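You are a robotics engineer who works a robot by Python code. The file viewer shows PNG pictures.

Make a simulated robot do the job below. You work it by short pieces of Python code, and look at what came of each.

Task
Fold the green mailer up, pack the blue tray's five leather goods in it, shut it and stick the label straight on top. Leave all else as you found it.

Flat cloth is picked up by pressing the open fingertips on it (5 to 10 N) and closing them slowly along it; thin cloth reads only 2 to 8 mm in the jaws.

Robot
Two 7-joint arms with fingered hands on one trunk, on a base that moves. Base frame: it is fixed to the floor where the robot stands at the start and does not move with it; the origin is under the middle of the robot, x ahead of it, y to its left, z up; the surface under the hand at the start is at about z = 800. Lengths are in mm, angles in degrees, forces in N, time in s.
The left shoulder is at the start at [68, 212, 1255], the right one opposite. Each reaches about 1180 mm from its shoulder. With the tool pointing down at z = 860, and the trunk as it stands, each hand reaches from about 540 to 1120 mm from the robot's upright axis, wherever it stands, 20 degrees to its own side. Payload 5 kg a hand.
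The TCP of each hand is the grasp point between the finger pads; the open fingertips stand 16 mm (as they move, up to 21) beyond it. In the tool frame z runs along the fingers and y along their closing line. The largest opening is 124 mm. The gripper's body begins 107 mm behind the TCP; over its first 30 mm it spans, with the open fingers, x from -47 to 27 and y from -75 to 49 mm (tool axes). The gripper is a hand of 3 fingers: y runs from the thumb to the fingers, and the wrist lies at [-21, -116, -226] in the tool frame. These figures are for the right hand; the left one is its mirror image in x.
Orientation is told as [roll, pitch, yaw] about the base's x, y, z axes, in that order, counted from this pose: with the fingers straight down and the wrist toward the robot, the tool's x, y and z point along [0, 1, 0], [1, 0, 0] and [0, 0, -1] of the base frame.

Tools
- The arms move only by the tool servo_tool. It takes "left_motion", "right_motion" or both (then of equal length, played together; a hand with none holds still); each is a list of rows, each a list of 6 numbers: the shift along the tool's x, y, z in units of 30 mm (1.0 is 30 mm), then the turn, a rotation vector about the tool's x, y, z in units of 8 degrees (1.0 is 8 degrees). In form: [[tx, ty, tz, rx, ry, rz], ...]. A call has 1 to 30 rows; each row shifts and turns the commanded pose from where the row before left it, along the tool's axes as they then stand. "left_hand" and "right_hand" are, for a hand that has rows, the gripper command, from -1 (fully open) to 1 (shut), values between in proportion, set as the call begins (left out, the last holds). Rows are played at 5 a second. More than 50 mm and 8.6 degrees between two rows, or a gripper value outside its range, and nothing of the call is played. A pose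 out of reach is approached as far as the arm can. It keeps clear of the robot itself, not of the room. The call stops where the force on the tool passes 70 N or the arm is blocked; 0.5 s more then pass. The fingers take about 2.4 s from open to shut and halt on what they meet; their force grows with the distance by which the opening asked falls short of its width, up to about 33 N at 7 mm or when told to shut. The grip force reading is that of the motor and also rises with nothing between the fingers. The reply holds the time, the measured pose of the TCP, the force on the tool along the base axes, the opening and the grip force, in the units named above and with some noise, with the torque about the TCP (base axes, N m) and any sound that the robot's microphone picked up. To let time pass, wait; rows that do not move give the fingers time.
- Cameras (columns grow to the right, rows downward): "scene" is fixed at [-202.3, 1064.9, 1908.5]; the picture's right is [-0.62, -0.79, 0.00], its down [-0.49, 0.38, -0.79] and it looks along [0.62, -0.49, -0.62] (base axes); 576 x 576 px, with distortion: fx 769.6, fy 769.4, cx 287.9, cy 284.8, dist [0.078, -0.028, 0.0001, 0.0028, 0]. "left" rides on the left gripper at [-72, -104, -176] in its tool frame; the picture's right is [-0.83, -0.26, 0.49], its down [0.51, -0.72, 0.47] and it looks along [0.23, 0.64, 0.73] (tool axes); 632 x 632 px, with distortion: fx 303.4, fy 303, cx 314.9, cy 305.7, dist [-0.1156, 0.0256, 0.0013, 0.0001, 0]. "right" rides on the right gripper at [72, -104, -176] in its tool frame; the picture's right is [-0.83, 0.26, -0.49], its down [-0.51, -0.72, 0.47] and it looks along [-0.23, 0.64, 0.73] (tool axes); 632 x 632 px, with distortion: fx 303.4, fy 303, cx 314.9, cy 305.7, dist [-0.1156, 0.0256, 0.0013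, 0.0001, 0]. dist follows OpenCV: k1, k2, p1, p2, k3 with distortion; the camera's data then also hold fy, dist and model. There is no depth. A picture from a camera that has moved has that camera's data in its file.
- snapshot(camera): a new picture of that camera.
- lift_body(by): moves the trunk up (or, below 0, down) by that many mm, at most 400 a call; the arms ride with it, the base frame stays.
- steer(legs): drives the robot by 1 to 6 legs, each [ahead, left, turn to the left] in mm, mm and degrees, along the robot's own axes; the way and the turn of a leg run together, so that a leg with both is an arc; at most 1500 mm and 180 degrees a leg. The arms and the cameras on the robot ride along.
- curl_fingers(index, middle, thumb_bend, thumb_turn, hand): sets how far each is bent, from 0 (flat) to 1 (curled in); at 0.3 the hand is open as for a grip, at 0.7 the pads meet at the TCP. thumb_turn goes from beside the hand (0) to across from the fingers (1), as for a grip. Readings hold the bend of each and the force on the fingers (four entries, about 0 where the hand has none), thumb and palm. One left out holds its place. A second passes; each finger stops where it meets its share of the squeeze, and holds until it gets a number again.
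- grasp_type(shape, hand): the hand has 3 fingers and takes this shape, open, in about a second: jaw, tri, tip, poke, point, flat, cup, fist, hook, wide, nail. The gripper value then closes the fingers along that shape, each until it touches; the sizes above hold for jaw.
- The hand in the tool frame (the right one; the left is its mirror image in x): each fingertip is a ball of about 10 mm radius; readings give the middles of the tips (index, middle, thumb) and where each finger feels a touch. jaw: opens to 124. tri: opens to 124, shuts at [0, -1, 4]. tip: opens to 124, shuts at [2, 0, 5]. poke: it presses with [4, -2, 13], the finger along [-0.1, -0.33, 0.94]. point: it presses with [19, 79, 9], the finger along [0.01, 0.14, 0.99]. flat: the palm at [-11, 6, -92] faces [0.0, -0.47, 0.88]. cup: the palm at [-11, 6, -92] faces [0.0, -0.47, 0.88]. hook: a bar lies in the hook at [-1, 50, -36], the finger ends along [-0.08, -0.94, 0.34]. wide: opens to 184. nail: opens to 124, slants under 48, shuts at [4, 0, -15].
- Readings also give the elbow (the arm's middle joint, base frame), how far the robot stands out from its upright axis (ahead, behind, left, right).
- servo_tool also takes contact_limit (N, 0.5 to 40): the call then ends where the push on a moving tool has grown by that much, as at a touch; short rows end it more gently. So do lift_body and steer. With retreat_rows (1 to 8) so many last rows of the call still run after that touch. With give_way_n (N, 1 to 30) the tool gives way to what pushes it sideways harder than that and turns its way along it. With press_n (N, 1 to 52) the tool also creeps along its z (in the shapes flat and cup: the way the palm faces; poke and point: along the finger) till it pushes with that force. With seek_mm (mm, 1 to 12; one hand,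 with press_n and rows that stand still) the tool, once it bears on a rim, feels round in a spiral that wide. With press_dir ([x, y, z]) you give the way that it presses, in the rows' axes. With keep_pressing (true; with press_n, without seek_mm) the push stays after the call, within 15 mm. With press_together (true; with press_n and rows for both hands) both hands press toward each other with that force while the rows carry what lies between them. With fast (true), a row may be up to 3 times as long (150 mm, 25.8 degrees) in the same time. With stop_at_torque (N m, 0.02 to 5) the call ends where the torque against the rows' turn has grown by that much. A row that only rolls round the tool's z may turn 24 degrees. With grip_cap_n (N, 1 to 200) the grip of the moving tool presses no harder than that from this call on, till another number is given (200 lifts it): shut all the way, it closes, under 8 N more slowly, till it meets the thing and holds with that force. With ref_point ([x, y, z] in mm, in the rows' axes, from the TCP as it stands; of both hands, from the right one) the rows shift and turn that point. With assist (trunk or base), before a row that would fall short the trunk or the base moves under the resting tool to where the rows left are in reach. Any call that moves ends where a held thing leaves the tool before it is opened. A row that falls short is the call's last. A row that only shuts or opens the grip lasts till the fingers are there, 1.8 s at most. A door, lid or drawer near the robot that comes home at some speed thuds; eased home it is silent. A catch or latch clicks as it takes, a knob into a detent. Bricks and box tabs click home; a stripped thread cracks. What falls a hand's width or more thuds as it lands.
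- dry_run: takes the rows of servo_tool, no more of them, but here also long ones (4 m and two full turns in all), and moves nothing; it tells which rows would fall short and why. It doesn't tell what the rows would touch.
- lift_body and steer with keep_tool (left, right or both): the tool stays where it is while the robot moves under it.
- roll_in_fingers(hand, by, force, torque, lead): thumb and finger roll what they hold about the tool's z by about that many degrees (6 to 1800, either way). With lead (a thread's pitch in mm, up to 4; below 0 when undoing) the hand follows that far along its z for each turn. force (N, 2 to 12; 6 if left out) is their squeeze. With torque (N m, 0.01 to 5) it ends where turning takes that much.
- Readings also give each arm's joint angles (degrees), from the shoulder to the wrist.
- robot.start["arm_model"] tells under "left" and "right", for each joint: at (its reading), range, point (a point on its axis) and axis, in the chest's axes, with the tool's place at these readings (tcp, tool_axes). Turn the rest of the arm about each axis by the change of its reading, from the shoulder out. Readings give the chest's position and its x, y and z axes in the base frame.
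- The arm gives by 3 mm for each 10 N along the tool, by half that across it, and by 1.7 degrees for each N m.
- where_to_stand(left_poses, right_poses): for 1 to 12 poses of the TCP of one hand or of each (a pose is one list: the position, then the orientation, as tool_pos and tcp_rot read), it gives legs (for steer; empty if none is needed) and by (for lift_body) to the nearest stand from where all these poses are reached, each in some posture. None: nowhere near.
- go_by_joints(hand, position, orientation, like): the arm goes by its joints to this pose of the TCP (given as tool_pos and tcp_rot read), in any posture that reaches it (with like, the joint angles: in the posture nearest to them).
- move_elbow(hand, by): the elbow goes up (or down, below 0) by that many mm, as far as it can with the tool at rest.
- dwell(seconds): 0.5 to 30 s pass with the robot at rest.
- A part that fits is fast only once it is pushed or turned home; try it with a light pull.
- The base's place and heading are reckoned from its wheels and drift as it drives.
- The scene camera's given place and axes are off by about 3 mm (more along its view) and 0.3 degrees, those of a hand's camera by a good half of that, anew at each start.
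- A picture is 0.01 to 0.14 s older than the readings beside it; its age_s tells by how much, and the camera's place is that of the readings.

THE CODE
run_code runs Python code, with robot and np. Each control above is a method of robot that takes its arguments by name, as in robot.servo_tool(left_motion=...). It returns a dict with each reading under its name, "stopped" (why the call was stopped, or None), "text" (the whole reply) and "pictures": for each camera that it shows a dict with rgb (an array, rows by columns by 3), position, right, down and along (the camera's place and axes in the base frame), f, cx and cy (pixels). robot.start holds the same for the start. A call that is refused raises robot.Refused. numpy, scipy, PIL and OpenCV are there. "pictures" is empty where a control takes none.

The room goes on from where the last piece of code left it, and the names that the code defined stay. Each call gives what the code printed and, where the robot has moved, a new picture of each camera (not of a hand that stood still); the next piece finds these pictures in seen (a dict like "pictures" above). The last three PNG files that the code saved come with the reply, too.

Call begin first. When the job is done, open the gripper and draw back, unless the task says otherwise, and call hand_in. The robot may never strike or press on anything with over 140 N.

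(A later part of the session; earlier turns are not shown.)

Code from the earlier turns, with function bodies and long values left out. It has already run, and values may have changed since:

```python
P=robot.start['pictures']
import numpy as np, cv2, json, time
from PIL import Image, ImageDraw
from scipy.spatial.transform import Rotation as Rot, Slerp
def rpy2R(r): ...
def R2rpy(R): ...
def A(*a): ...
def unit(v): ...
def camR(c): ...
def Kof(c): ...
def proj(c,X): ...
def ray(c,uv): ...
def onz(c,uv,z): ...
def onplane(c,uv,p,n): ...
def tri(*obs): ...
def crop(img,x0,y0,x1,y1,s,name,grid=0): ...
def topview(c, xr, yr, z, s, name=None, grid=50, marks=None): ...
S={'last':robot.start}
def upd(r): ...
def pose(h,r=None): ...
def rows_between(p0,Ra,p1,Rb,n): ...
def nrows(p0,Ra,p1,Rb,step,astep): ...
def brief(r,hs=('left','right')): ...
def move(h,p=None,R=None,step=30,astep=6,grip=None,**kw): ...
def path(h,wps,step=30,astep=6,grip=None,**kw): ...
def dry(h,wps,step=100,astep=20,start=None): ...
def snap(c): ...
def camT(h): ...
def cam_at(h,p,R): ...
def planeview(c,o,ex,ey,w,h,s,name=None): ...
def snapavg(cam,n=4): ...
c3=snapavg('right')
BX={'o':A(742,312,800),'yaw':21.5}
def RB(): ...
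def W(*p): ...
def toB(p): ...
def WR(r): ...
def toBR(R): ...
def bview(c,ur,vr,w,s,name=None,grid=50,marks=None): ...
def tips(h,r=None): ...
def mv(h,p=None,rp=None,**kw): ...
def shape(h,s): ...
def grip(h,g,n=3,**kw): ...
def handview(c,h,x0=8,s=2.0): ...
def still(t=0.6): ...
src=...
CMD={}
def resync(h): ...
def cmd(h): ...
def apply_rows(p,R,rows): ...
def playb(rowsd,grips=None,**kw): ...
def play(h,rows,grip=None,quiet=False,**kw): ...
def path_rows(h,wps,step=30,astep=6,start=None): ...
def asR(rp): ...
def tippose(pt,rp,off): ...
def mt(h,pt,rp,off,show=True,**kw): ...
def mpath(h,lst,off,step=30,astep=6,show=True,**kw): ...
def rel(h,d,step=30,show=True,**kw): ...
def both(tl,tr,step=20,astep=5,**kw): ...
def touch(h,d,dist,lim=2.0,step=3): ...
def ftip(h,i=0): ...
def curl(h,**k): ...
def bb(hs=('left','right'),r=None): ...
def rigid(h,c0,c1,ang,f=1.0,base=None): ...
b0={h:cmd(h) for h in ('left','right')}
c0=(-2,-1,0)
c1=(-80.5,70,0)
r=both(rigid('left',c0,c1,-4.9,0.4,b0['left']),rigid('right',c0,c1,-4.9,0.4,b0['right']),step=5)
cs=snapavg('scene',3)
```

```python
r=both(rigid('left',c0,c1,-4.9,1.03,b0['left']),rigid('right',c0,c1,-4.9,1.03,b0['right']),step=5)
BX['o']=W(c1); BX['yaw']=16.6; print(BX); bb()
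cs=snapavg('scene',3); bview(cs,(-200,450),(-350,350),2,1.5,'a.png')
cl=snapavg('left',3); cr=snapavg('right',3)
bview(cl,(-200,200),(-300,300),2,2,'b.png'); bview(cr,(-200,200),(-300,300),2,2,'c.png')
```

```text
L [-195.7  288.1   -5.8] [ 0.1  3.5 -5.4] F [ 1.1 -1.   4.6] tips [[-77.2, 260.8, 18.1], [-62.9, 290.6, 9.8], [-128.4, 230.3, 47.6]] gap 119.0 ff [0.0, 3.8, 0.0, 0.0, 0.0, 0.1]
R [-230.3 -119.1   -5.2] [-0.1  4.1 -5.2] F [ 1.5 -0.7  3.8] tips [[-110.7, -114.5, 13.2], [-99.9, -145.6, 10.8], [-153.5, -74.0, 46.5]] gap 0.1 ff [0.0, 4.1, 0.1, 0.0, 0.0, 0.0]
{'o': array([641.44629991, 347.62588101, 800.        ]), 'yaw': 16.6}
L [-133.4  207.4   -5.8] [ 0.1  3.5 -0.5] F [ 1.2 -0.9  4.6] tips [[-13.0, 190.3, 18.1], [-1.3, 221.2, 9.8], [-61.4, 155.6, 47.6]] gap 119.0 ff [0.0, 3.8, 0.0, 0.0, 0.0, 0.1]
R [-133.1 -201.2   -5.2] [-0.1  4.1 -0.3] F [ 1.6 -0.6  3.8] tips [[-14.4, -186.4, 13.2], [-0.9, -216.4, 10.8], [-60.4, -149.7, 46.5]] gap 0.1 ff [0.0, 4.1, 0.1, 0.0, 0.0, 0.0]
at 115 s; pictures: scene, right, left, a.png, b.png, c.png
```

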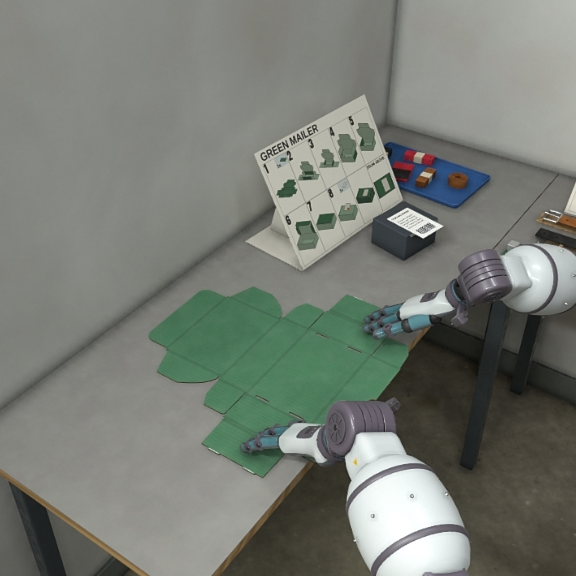

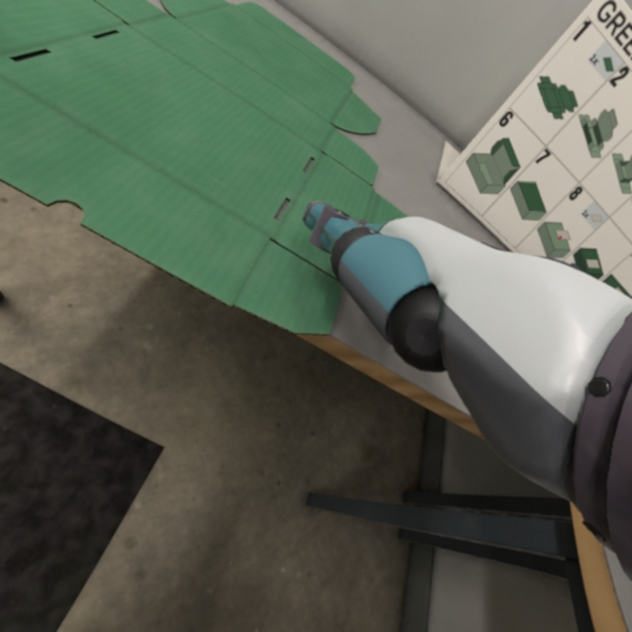

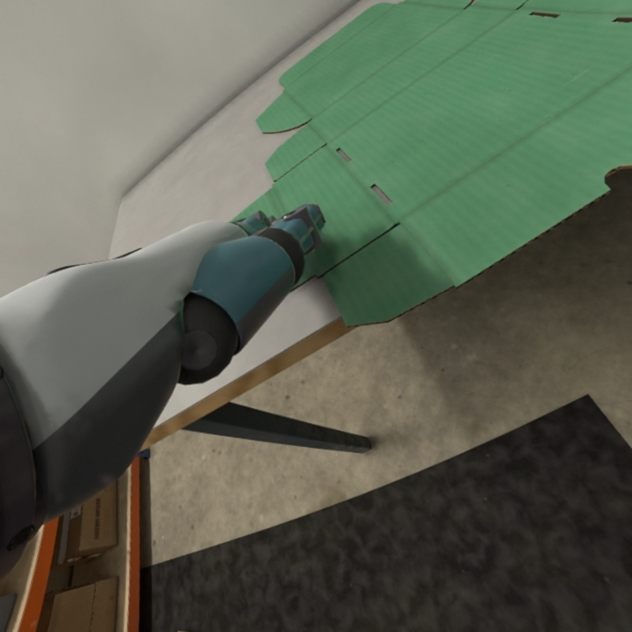

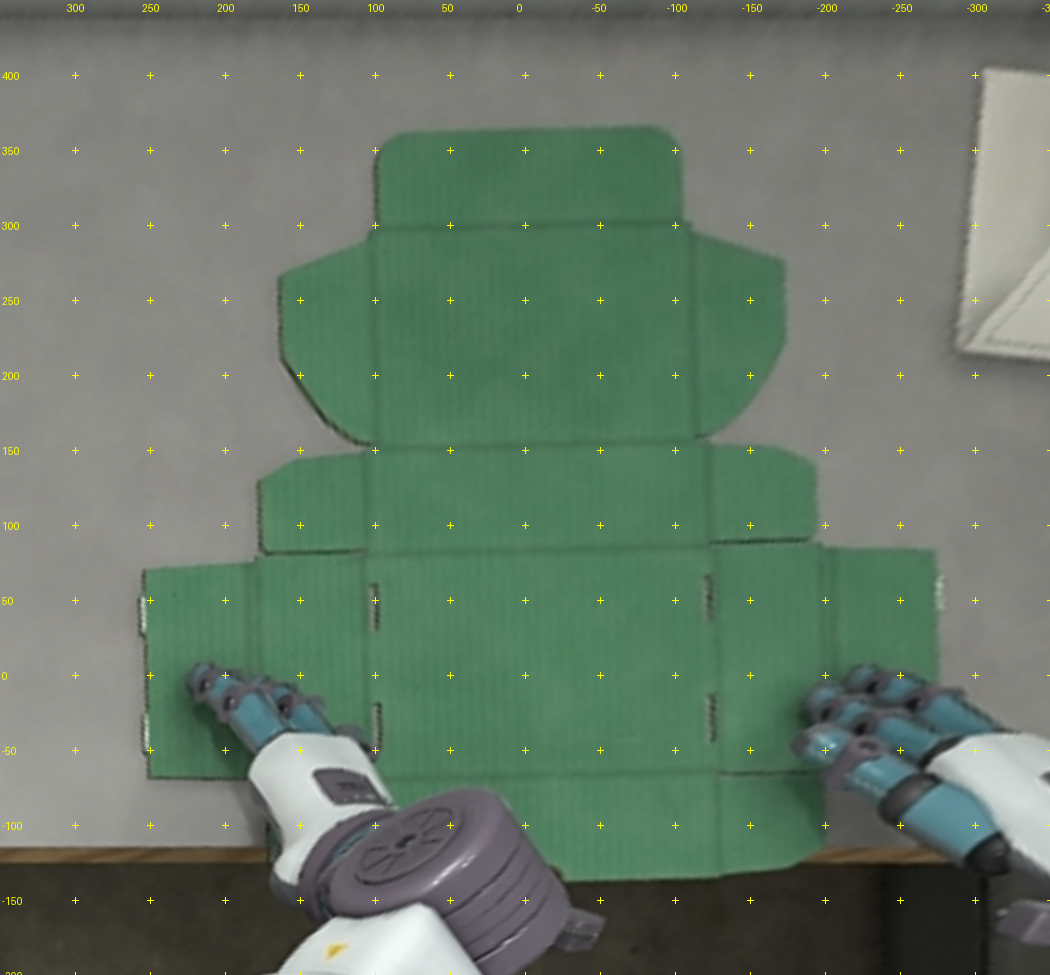

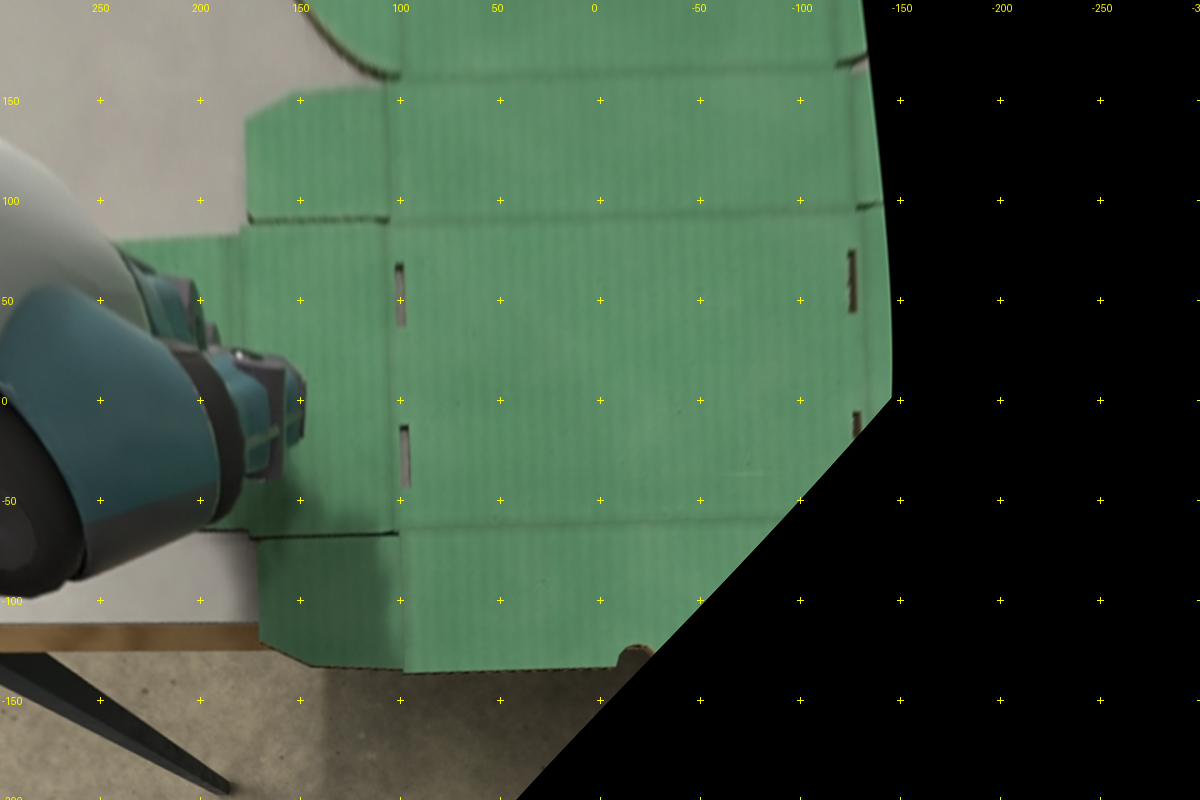

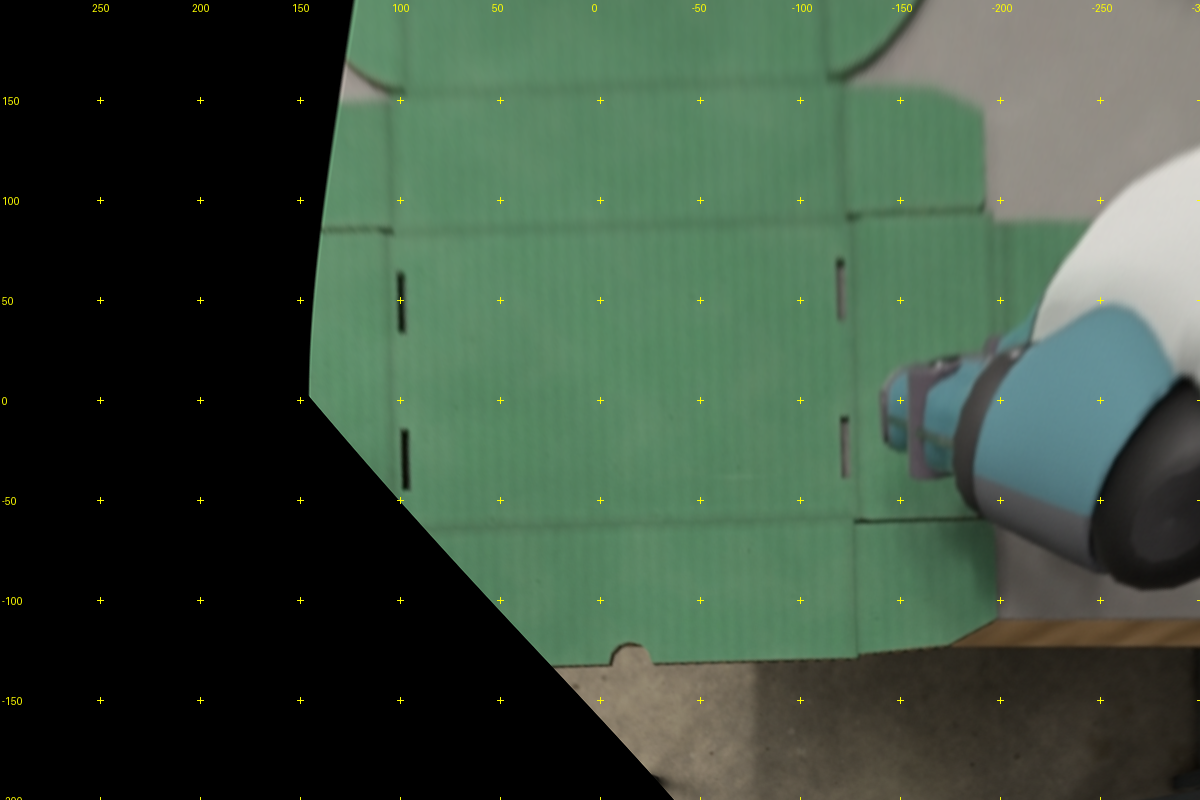

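```python
r=both(rigid('left',(13,-12,0),(-8,2,0),-1.5),rigid('right',(13,-12,0),(-8,2,0),-1.5),step=4)
r=both((cmd('left')[0]+A(0,0,60),cmd('left')[1]),(cmd('right')[0]+A(0,0,60),cmd('right')[1]))
shape('left','fist'); shape('right','fist')
r=upd(robot.steer(legs=[[0,110,-4.5]])); print(r['robot x, y, heading']); resync('left'); resync('right'); bb()
views={'left':[],'right':[]}
def grab(h):
    c=snapavg(h,3); rs=[still(0.5) for i in range(1)]; c['tool']=pose(h); views[h].append(c); return c
mv('left',(-20,300,120),[0,0,0])
for p,rp in (((-30,-120,100),[0,0,0]),((40,-140,180),[0,15,0]),((30,-60,90),[10,10,35]),((-40,-40,120),[0,-15,-20]),((60,-50,60),[-15,0,10])):
    mv('right',p,rp); grab('right')
mv('right',(-20,-300,150),[0,0,0])
for p,rp in (((-30,120,100),[0,0,0]),((40,140,180),[0,15,0]),((30,60,90),[-10,10,-35]),((-40,40,120),[0,-15,20]),((60,50,60),[15,0,-10])):
    mv('left',p,rp); grab('left')
mv('left',(-20,260,120),[0,0,0])
Image.fromarray(np.vstack([np.hstack([bview(c,(-170,380),(-280,280),2,0.7) for c in views[h]]) for h in views])).save('a.png')
```

```text
L [-146.1  221.7   -5.9] [ 0.3  2.7 -2. ] F [-0.4  0.3  0.5] tips [[-26.5, 201.3, 19.6], [-15.0, 233.2, 10.9], [-76.2, 167.8, 48.3]] gap 119.0 ff [0.0, 0.9, 0.0, 0.0, 0.0, 0.0]
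R [-151.1 -190.8   -2.2] [-0.4  3.1 -1.7] F [-0.5 -0.9 -0.1] tips [[-32.4, -178.8, 18.2], [-20.0, -209.0, 13.9], [-78.1, -140.8, 50.5]] gap 0.1 ff [0.1, 0.1, 0.0, 0.0, 0.0, 0.0]
  STOPPED: stopped in row 8 (right hand): the arm was blocked (forearm on something outside); the commanded pose is now the measured one
L [-145.2  222.4   53. ] [ 0.3  3.1 -2. ] F [ 0.5  0.5 -0.3] tips [[-25.4, 202.1, 77.6], [-12.8, 233.4, 70.3], [-74.9, 168.5, 106.7]] gap 119.0 ff [0.0, 0.1, 0.1, 0.1, 0.0, 0.0]
R [-151.9 -190.4   58.8] [-0.3  3.1 -1.8] F [-0.5  0.6 -0.4] tips [[-33.2, -178.6, 79.3], [-20.6, -209.3, 76.0], [-78.8, -140.5, 111.5]] gap 0.1 ff [0.0, 0.0, 0.0, 0.0, 0.0, 0.1]
[-32.8, 99.8, 16.2]
L [-119.8  279.8   53. ] [ 0.4  3.2 -6.7] F [ 0.3  0.1 -0.9] tips [[-123.3, 270.8, 122.8], [-121.9, 293.6, 123.3], [-101.7, 251.5, 74.5]] gap 0.0 ff [0.1, 0.0, 0.0, 0.0, 0.1, 0.0]
R [-159.5 -131.3   58. ] [-0.3  3.2 -6.4] F [ 0.2 -0.8 -0.8] tips [[-161.0, -122.7, 129.3], [-166.4, -144.4, 128.8], [-135.1, -106.4, 78.8]] gap 0.1 ff [0.0, 0.1, 0.0, 0.1, 0.1, 0.0]
L [-20.2 302.  119.8] [-0.2 -0.1 -0.2] F [ 0.2 -0.3  0.1] tips [[-26.7, 293.5, 189.4], [-27.9, 316.3, 189.6], [-0.2, 276.2, 142.7]] gap 0.0 ff [0.0, 0.0, 0.1, 0.1, 0.0, 0.0]
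R [ -29.6 -119.9  101. ] [-0.2  0.   0.1] F [ 0.3 -1.1  0.4] tips [[-36.0, -111.6, 172.1], [-38.9, -133.7, 171.3], [-9.4, -92.3, 123.0]] gap 0.1 ff [0.0, 0.0, 0.1, 0.1, 0.1, 0.0]
R [  40.6 -139.7  179.9] [-0.  14.8  0.1] F [ 0.1 -1.3 -0.1] tips [[52.6, -131.6, 250.3], [49.6, -153.7, 250.2], [65.9, -112.2, 196.1]] gap 0.1 ff [0.1, 0.1, 0.0, 0.1, 0.1, 0.2]
R [ 30.8 -59.6  88.8] [ 9.7 10.2 35.1] F [-0.2  0.3 -0.1] tips [[38.4, -59.3, 160.2], [47.8, -79.1, 156.3], [37.6, -26.4, 111.2]] gap 0.1 ff [0.0, 0.1, 0.1, 0.0, 0.0, 0.1]
R [-39.5 -39.7 119.4] [  0.3 -15.1 -20.3] F [-0.2  0.2 -0.8] tips [[-60.1, -24.0, 186.4], [-70.1, -43.8, 184.8], [-17.1, -18.9, 146.2]] gap 0.1 ff [0.0, 0.0, 0.0, 0.1, 0.0, 0.1]
R [ 60.5 -51.4  60.6] [-15.1   0.1  10. ] F [ 0.1  0.4 -0.4] tips [[49.8, -26.6, 127.2], [50.7, -48.3, 132.2], [74.9, -16.1, 74.8]] gap 0.1 ff [0.1, 0.0, 0.1, 0.0, 0.1, 0.0]
R [ -22.3 -300.3  149.3] [-0.  -0.1 -0.1] F [-0.  -0.7 -0.2] tips [[-28.8, -292.3, 220.4], [-31.7, -314.4, 219.6], [-2.0, -272.9, 171.4]] gap 0.1 ff [0.0, 0.0, 0.0, 0.0, 0.0, 0.0]
L [-30.5 120.1  99.1] [-0.  -0.1 -0.1] F [ 0.3 -0.4  1.1] tips [[-36.9, 111.3, 168.7], [-38.2, 134.1, 169.0], [-10.5, 94.3, 121.9]] gap 0.0 ff [0.0, 0.0, 0.0, 0.0, 0.0, 0.0]
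L [ 39.9 141.1 178.9] [-0.2 14.8 -0.1] F [-0.9 -0.1  0.8] tips [[51.6, 132.6, 247.8], [50.5, 155.4, 248.4], [65.2, 115.4, 195.9]] gap 0.0 ff [0.0, 0.0, 0.1, 0.0, 0.1, 0.0]
L [32.2 59.6 90. ] [-10.1  10.  -35.3] F [-0.2 -0.7  0.4] tips [[39.1, 59.0, 160.1], [50.6, 78.5, 156.7], [39.8, 27.9, 113.1]] gap 0.0 ff [0.0, 0.0, 0.1, 0.0, 0.1, 0.0]
L [-40.3  39.4 119. ] [ -0.5 -15.5  20.3] F [-0.5  0.5  0.4] tips [[-60.4, 24.2, 184.6], [-69.7, 44.1, 184.2], [-19.0, 20.0, 146.6]] gap 0.0 ff [0.0, 0.1, 0.0, 0.1, 0.1, 0.1]
L [61.  51.2 59.8] [ 14.8   0.2 -10. ] F [-0.3  0.1 -0.2] tips [[51.1, 27.1, 125.1], [53.0, 48.2, 131.0], [75.5, 17.4, 75.2]] gap 0.0 ff [0.1, 0.1, 0.1, 0.0, 0.0, 0.0]
L [-21.1 261.3 119.2] [-0.1 -0.3 -0.1] F [-0.1  0.1  0.1] tips [[-27.3, 253.5, 188.8], [-29.0, 275.4, 189.0], [-1.1, 235.5, 142.1]] gap 0.0 ff [0.1, 0.0, 0.0, 0.0, 0.0, 0.1]
at 153 s; hardest press of base, trunk or arm so far: 75 N; pictures: scene, right, left, a.png
```

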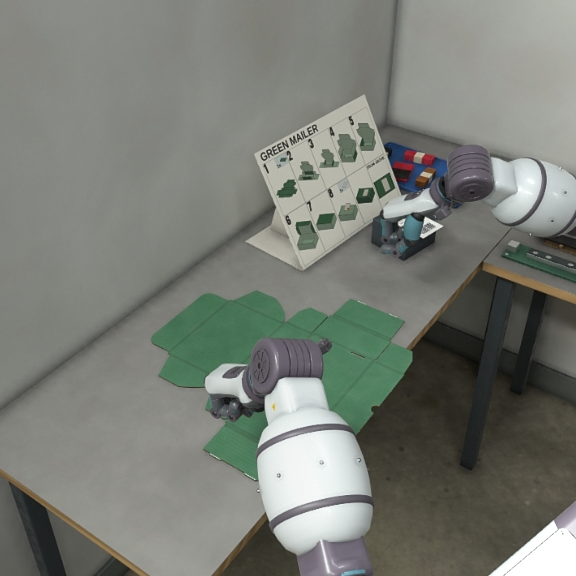

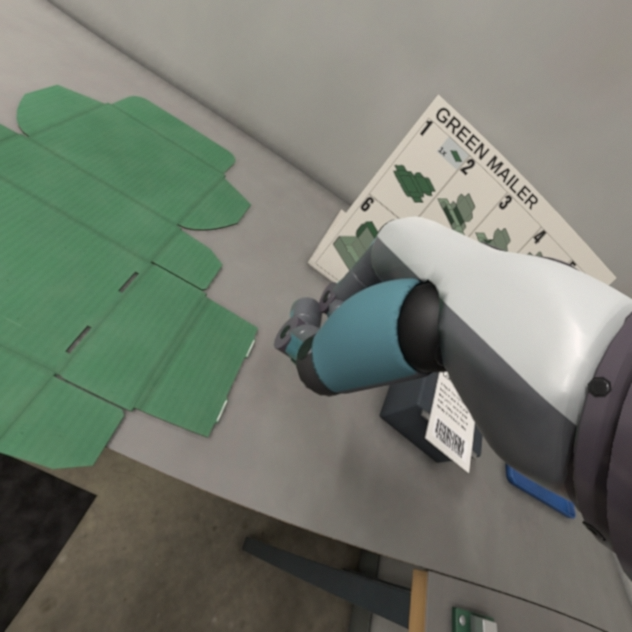

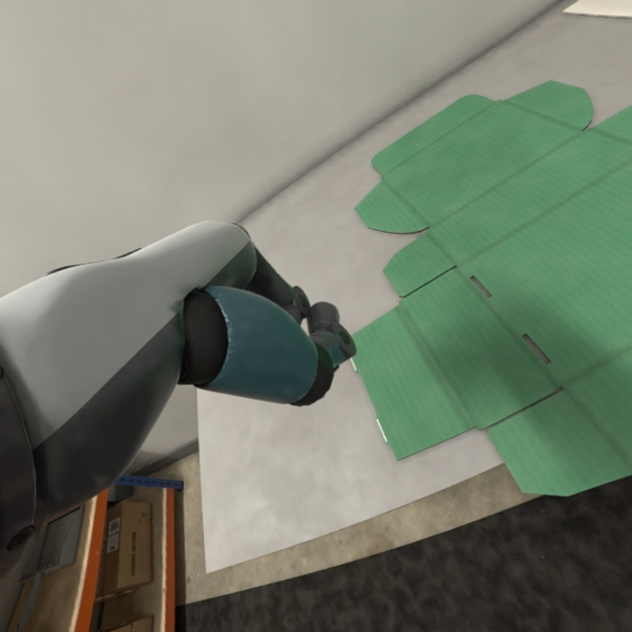

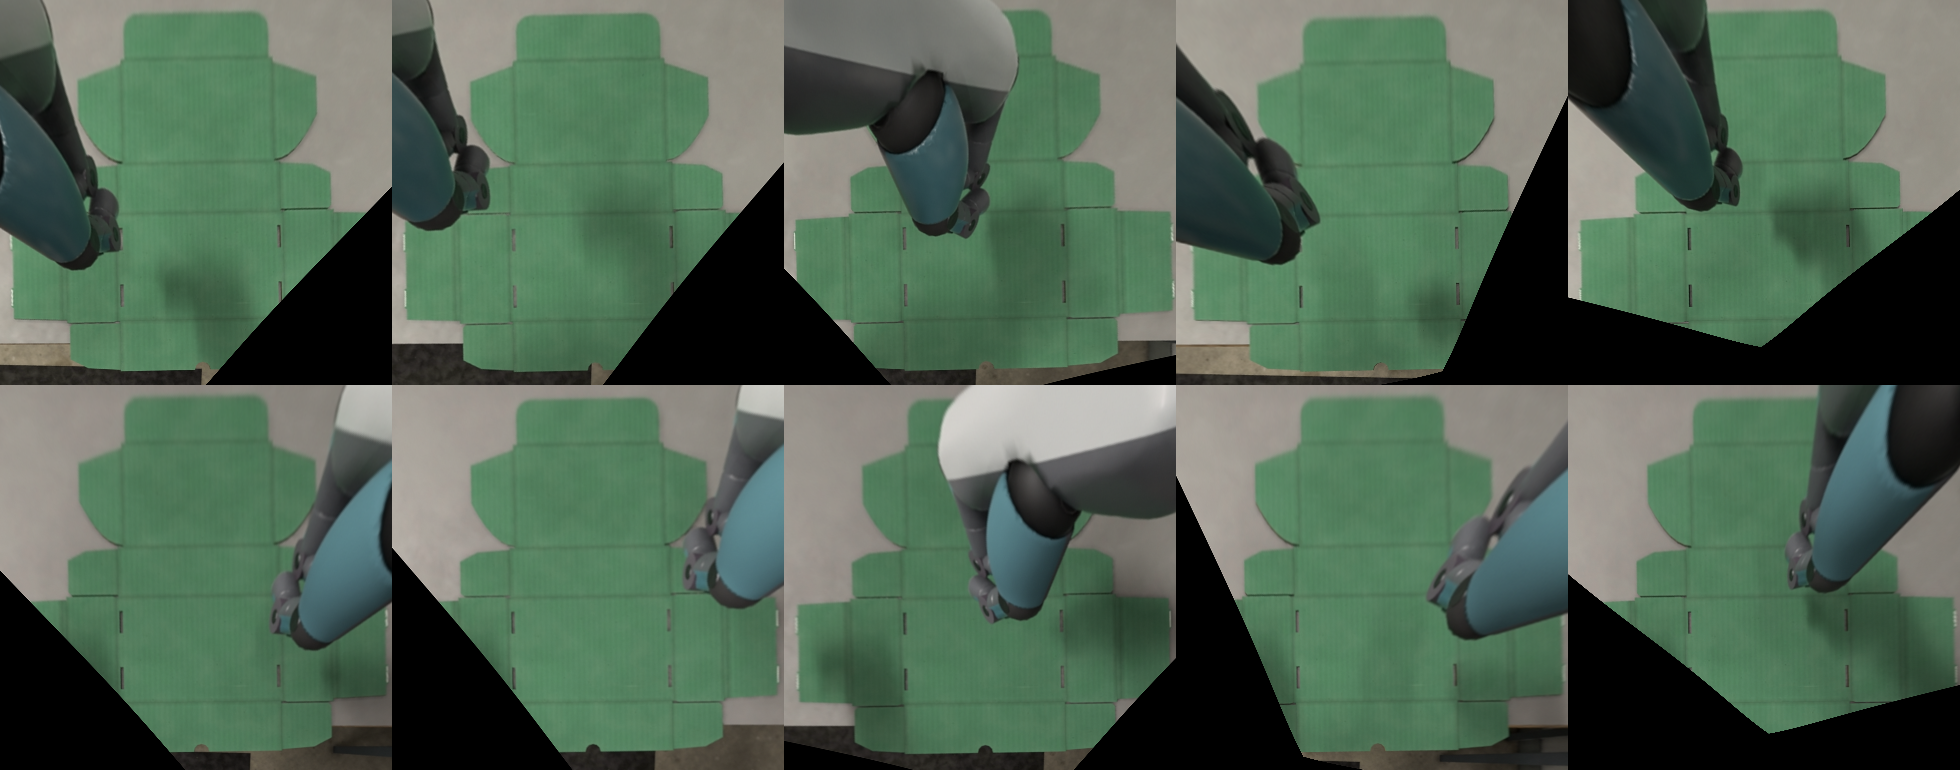

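```python
r=S['last']; print(toB(r['right_elbow']),toB(r['left_elbow']),r['stands out'])
r=upd(robot.move_elbow(hand='right',by=100)); print(toB(r['right_elbow']),r['stopped'])
mv('right',(-150,-330,220),[0,0,0])
mv('right',(-200,-400,260),[0,20,-45]); r=S['last']; print(toB(r['right_elbow']),r['right_joint angles'])
cr=snapavg('right',3)
topview(P['right'],(250,850),(-750,-150),810,1.5,'a.png'); topview(cr,(250,850),(-750,-150),810,1.5,'b.png'); topview(c3,(250,850),(-750,-150),810,1.5,'c.png')
```

```text
[-432.81451616 -593.40750562  188.4       ] [-470.8102824   528.40155645  197.4       ] [753.0, 260.0, 674.0, 643.0]
[-421.48930285 -639.77548535  286.4       ] None
R [-151.3 -329.5  221.4] [-0.2  0.  -0.1] F [ 0.3 -0.9  0.1] tips [[-157.7, -321.3, 292.5], [-160.6, -343.4, 291.7], [-130.9, -302.1, 243.4]] gap 0.1 ff [0.0, 0.1, 0.1, 0.0, 0.0, 0.0]
R [-199.6 -398.4  260. ] [ -0.1  20.2 -44.8] F [-0.8  0.8 -0.2] tips [[-180.7, -405.7, 328.9], [-198.4, -419.3, 329.2], [-161.3, -397.7, 273.7]] gap 0.1 ff [0.1, 0.0, 0.1, 0.0, 0.1, 0.0]
[-519.81932248 -711.993608    385.5       ] [78.0, 74.6, -39.4, 132.4, 74.7, -108.2, 93.1]
at 159 s; hardest press of base, trunk or arm so far: 75 N; pictures: scene, right, a.png, b.png, c.png
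```

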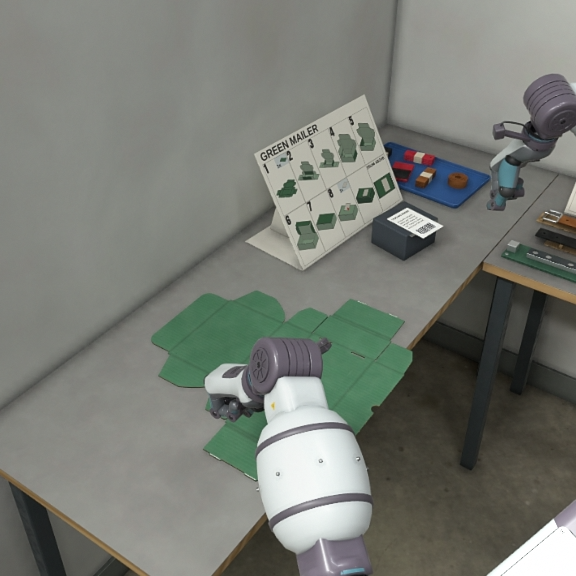

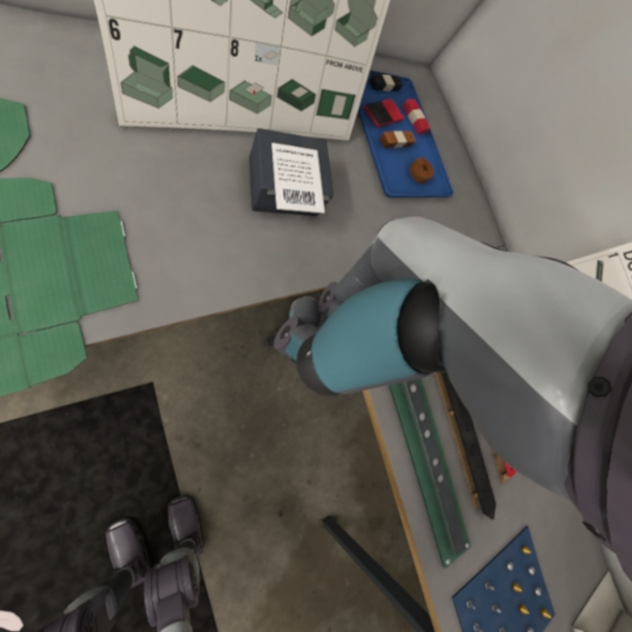

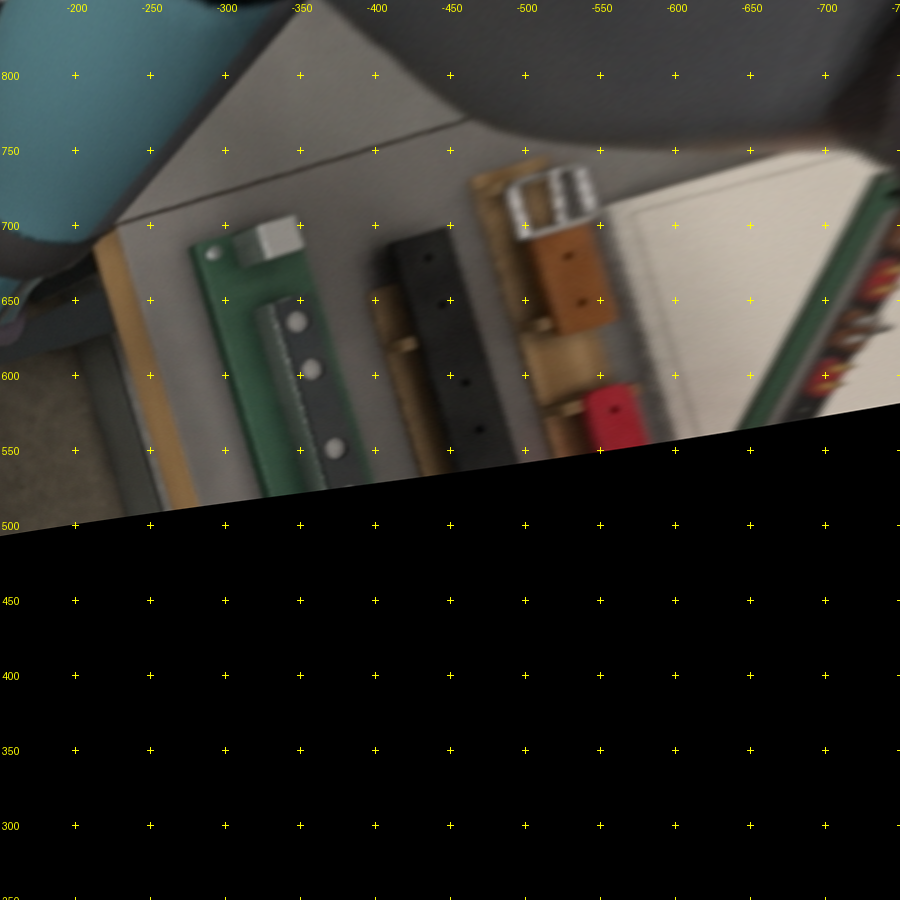

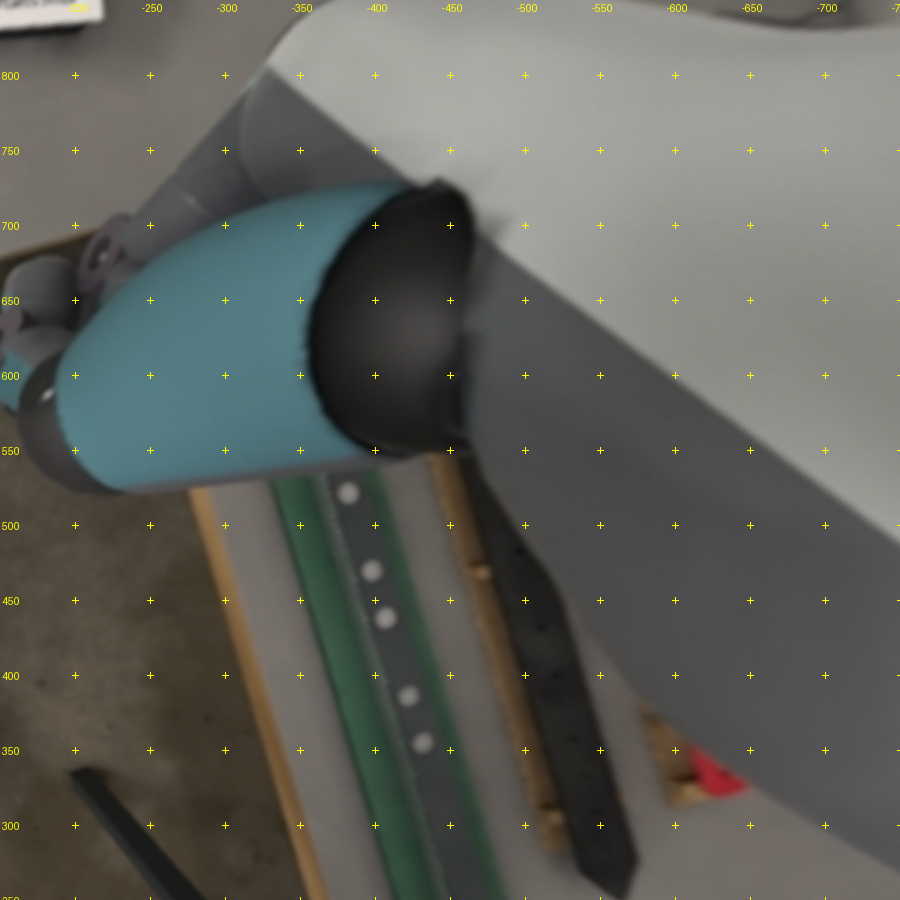

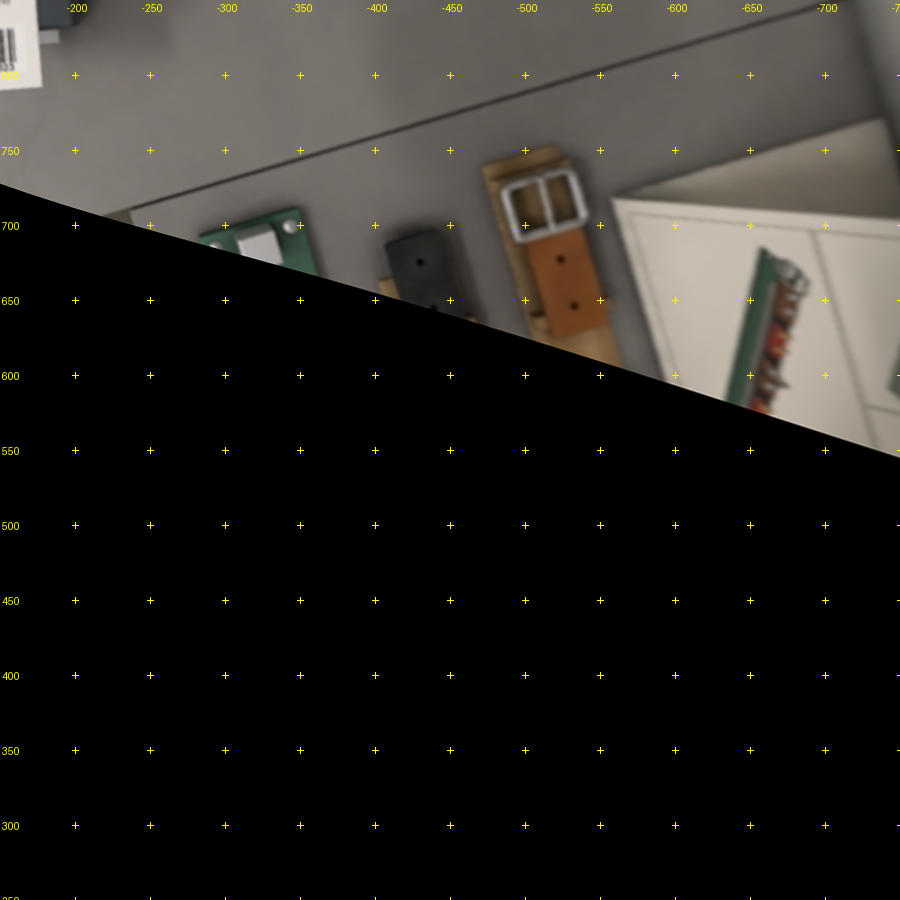

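```python
mv('right',(-150,-300,220),[0,0,0]); mv('right',(-20,-260,150),[0,0,0]); r=S['last']; print(toB(r['right_elbow']),r['right_joint angles'])
# calibration by patch matching of landmarks in rectified views
from scipy.optimize import least_squares
ref=views['right'][1]
def gray(a): 
    a=a.astype(np.float32); return a[...,1]-0.0*a[...,0]
def feat(a):
    a=a.astype(np.float32); g=(a[...,1]-0.5*(a[...,0]+a[...,2]))/(a.sum(-1)+1)*300
    l=np.log(a.sum(-1)+1); l=l-cv2.GaussianBlur(l,(0,0),8)
    return np.dstack([g/10,l*3]).astype(np.float32)
bview(ref,(-170,380),(-280,280),2,2,'a.png'); bview(views['left'][1],(-170,380),(-280,280),2,2,'b.png')
```

```text
R [-151.3 -299.7  221.8] [-0.4  0.3  0.2] F [-0.5  0.   0.6] tips [[-157.3, -291.2, 292.9], [-160.2, -313.3, 292.2], [-131.0, -272.1, 243.6]] gap 0.1 ff [0.0, 0.0, 0.0, 0.1, 0.1, 0.0]
R [ -20.1 -259.7  150.6] [-0.1  0.3 -0. ] F [-0.  -0.8  0.3] tips [[-26.1, -251.6, 221.7], [-29.0, -273.7, 221.0], [0.3, -232.3, 172.5]] gap 0.1 ff [0.0, 0.0, 0.0, 0.1, 0.1, 0.0]
[-397.78474782 -622.21575669  272.7       ] [76.2, 52.9, -51.8, 120.2, 41.9, -83.8, 54.3]
at 163 s; hardest press of base, trunk or arm so far: 75 N; pictures: scene, right, a.png, b.png
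```

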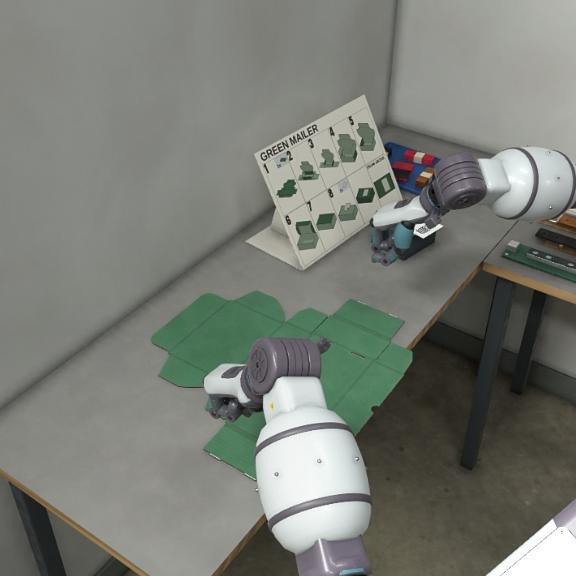

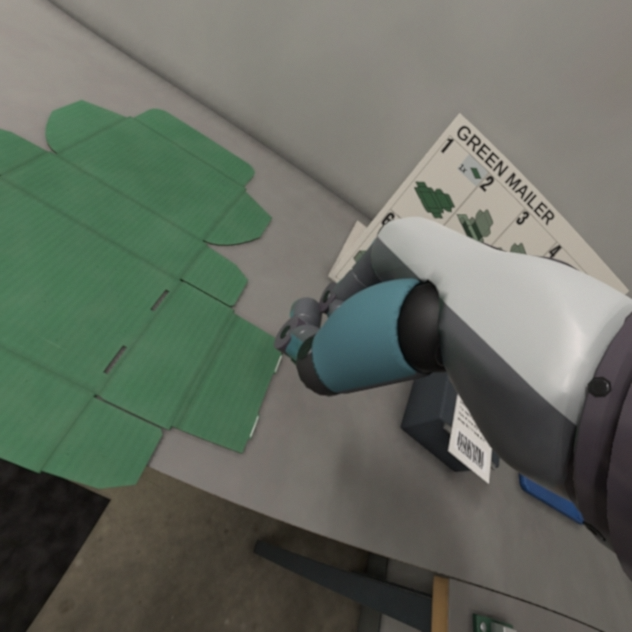

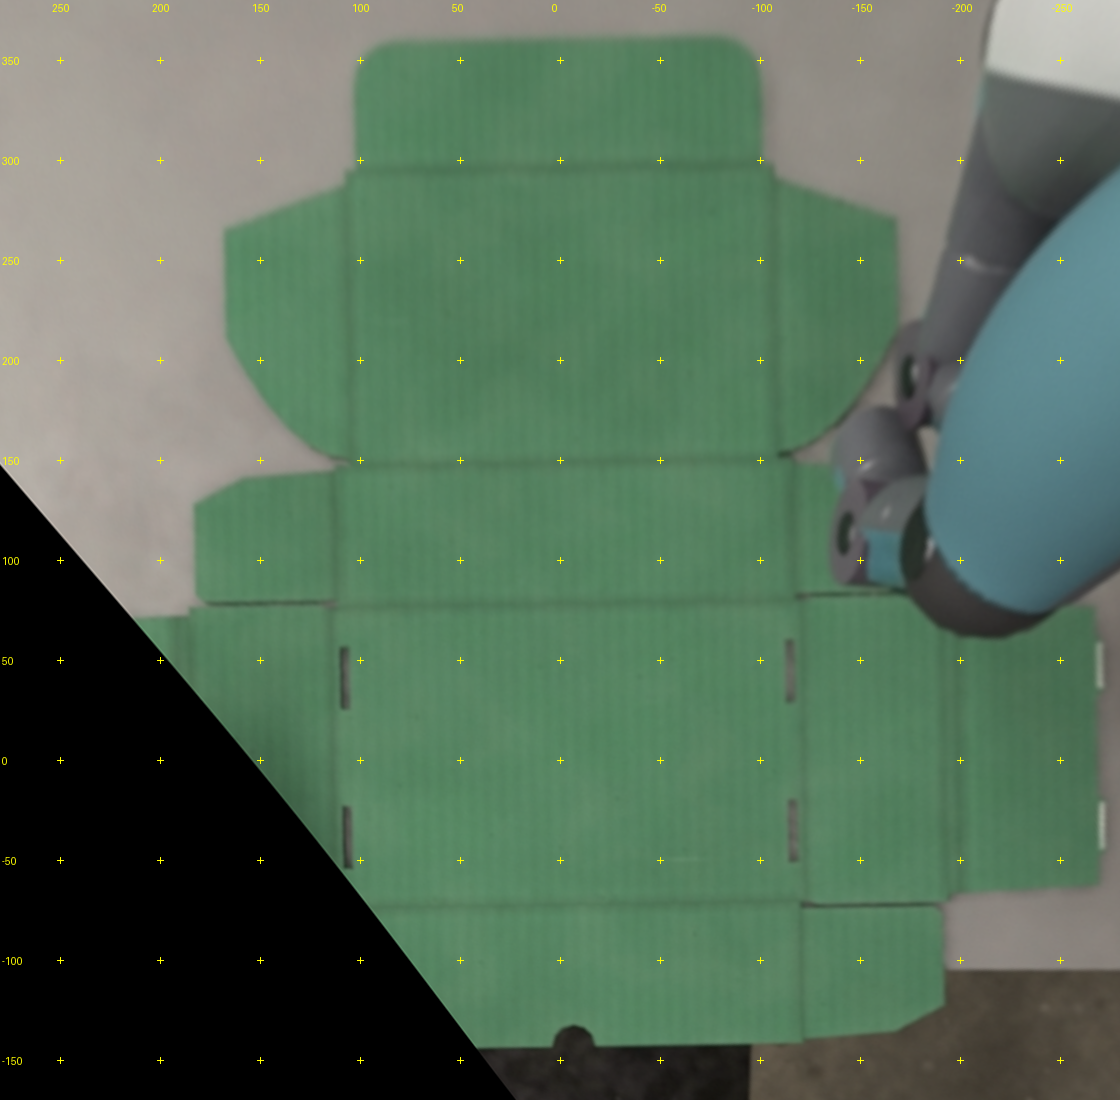

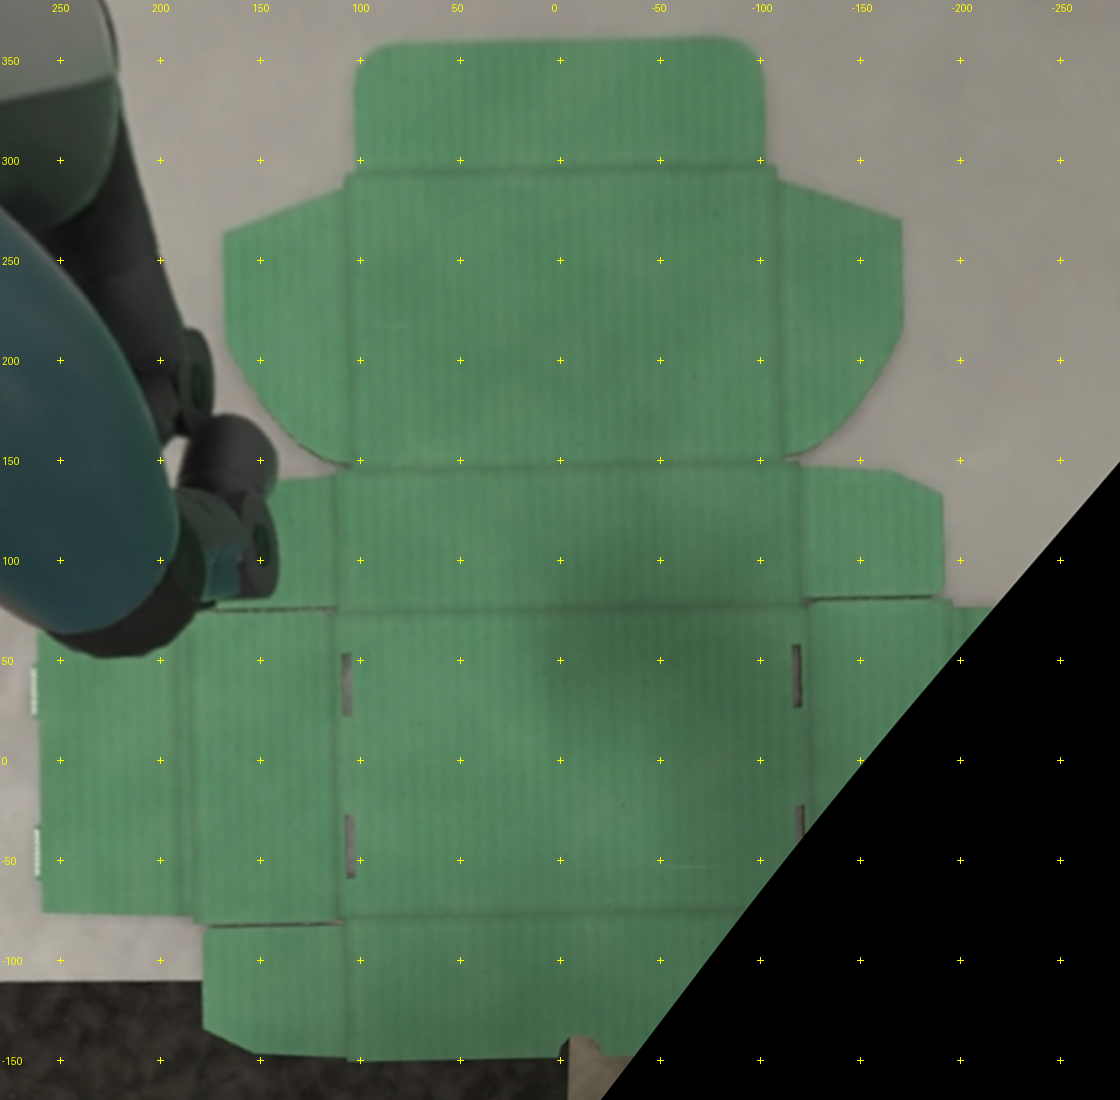

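```python
src = r'''
from scipy.optimize import least_squares
from scipy.ndimage import gaussian_filter1d
CAL={'left':np.zeros(6),'right':np.zeros(6),'scene':np.zeros(6)}
def corr(c,x):
    c=dict(c); M=camR(c); c['position']=c['position']+M.T@x[:3]; M=Rot.from_rotvec(np.radians(x[3:])).as_matrix()@M
    c['right'],c['down'],c['along']=M; return c
def rays(c,uv):
    uv=np.asarray(uv,float); k1,k2,p1,p2,k3=c['dist']
    xd=(uv[:,0]-c['cx'])/c['f']; yd=(uv[:,1]-c['cy'])/c.get('fy',c['f']); x,y=xd.copy(),yd.copy()
    for i in range(40):
        r2=x*x+y*y; d=1+k1*r2+k2*r2*r2+k3*r2**3
        x,y=(xd-2*p1*x*y-p2*(r2+2*x*x))/d,(yd-p1*(r2+2*y*y)-2*p2*x*y)/d
    return np.stack([x,y,np.ones_like(x)],-1)
def sample(c,X):
    uv=proj(c,X).astype(np.float32); return cv2.remap(c['rgb'],uv[...,0],uv[...,1],cv2.INTER_LINEAR).astype(float)
def findcrease(c,p,along,across,half=9):
    t=np.arange(-half-4,half+4.01,0.25); s=np.arange(-6,6.1,1.0)
    X=p+s[:,None,None]*along+t[None,:,None]*across; a=sample(c,X)
    gr=(a[...,1]-0.5*(a[...,0]+a[...,2]))/(a.sum(-1)+1)
    if gr.min()<0.07 or a.sum(-1).min()<110: return None
    l=np.log(a.sum(-1)).mean(0); l=gaussian_filter1d(l,4)-gaussian_filter1d(l,16,mode='nearest')
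    i=16+np.argmin(l[16:-16])
    if l[i]>-0.02 or i in (16,len(l)-17): return None
    return proj(c,p+t[i]*across)
'''
open('h5.py','w').write(src); exec(src)
BX['o']=W(2,-5.5,0); BX['yaw']+=0.9
dims0=dict(a=76,b=147,c=294,d=117.5,e=114.5,f=107.5)
lines=[('a',-1,0,(-95,95)),('a',1,0,(-95,95)),('b',1,0,(-90,90)),('c',1,0,(-85,85)),('e',1,1,(-130,-90)),('e',-1,1,(-130,-90)),('e',1,1,(90,130)),('e',-1,1,(90,130)),('f',1,1,(170,275)),('f',-1,1,(170,275)),('d',1,1,(-12,13)),('d',-1,1,(-12,13))]
obs=[]
for h in views:
    for vi,c in enumerate(views[h]):
        o=[]
        for nm,sg,ax,(l0,l1) in lines:
            for s in np.arange(l0,l1+1,12):
                p=[0,0,2.]; p[ax]=sg*dims0[nm]; p[1-ax]=s
                uv=findcrease(c,W(p),RB()[:,1-ax],RB()[:,ax],7)
                if uv is not None: o.append((nm,sg,ax,uv))
        obs.append((h,c,o,rays(c,[k[3] for k in o]))); print(h,vi,len(o))
names=list(dims0)
def resid(x,full=False):
    dm=dict(zip(names,x[12:18])); ox,oy,yaw,hh=x[18:22]; out=[]
    Rz=Rot.from_euler('z',yaw,degrees=True).as_matrix()
    for k,(h,c,o,rr) in enumerate(obs):
        cc=corr(corr(c,x[0:6] if h=='left' else x[6:12]),x[22+6*k:28+6*k]); d=rr@camR(cc); X=cc['position']+d*((800+hh-cc['position'][2])/d[:,2])[:,None]
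        Xb=(toB(X)-A(ox,oy,0))@Rz; dist=np.linalg.norm(X-cc['position'],axis=1)
        out.append(np.array([Xb[i,ax]-sg*dm[nm] for i,(nm,sg,ax,uv) in enumerate(o)])/(dist/303)/0.4)
    if full: return out
    pr=[x[0:3]/2,x[3:6]/0.3,x[6:9]/2,x[9:12]/0.3,[(hh-2)/0.7],(x[22:].reshape(-1,6)/A(.3,.3,.3,.06,.06,.06)).ravel()]
    return np.concatenate(out+pr)
x0=np.r_[np.zeros(12),[dims0[n] for n in names],0,0,0,2,np.zeros(6*len(obs))]
sol=least_squares(resid,x0,loss='soft_l1',x_scale='jac'); x=sol.x
print('left',x[:6].round(2),'right',x[6:12].round(2)); print(dict(zip(names,x[12:18].round(1))),x[18:22].round(2))
print([round(float(np.sqrt(np.mean(o**2))*0.4),2) for o in resid(x,True)]); print(x[22:].reshape(-1,6).round(2))
```

```text
left 0 95
left 1 97
left 2 60
left 3 92
left 4 65
right 0 93
right 1 99
right 2 57
right 3 77
right 4 63
left [ 0.74 -1.26  3.47 -0.14 -0.09 -0.15] right [ 1.84  1.89 -0.08 -0.    0.03 -0.03]
{'a': np.float64(75.5), 'b': np.float64(146.2), 'c': np.float64(293.6), 'd': np.float64(118.3), 'e': np.float64(114.8), 'f': np.float64(106.7)} [ 0.31 -1.25  0.01  2.29]
[0.22, 0.21, 0.25, 0.24, 0.25, 0.24, 0.22, 0.26, 0.23, 0.26]
[[ 0.37 -0.15  0.17  0.01 -0.06  0.05]
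 [-0.08 -0.2  -0.03 -0.07  0.01  0.  ]
 [ 0.1   0.23  0.18  0.03 -0.07 -0.11]
 [-1.6  -0.24 -0.05 -0.06  0.1   0.03]
 [ 0.06  0.82 -0.22  0.06  0.03 -0.02]
 [-0.05 -0.32  0.6   0.06  0.08  0.07]
 [ 0.75  0.05 -0.41  0.   -0.03  0.02]
 [ 0.05 -0.05 -0.17  0.01 -0.03 -0.11]
 [ 0.02  0.52  0.08 -0.02 -0.02 -0.01]
 [-0.6  -0.01  0.05 -0.05  0.02 -0.  ]]
at 163 s; hardest press of base, trunk or arm so far: 75 N; pictures: none, as the robot has not moved
```

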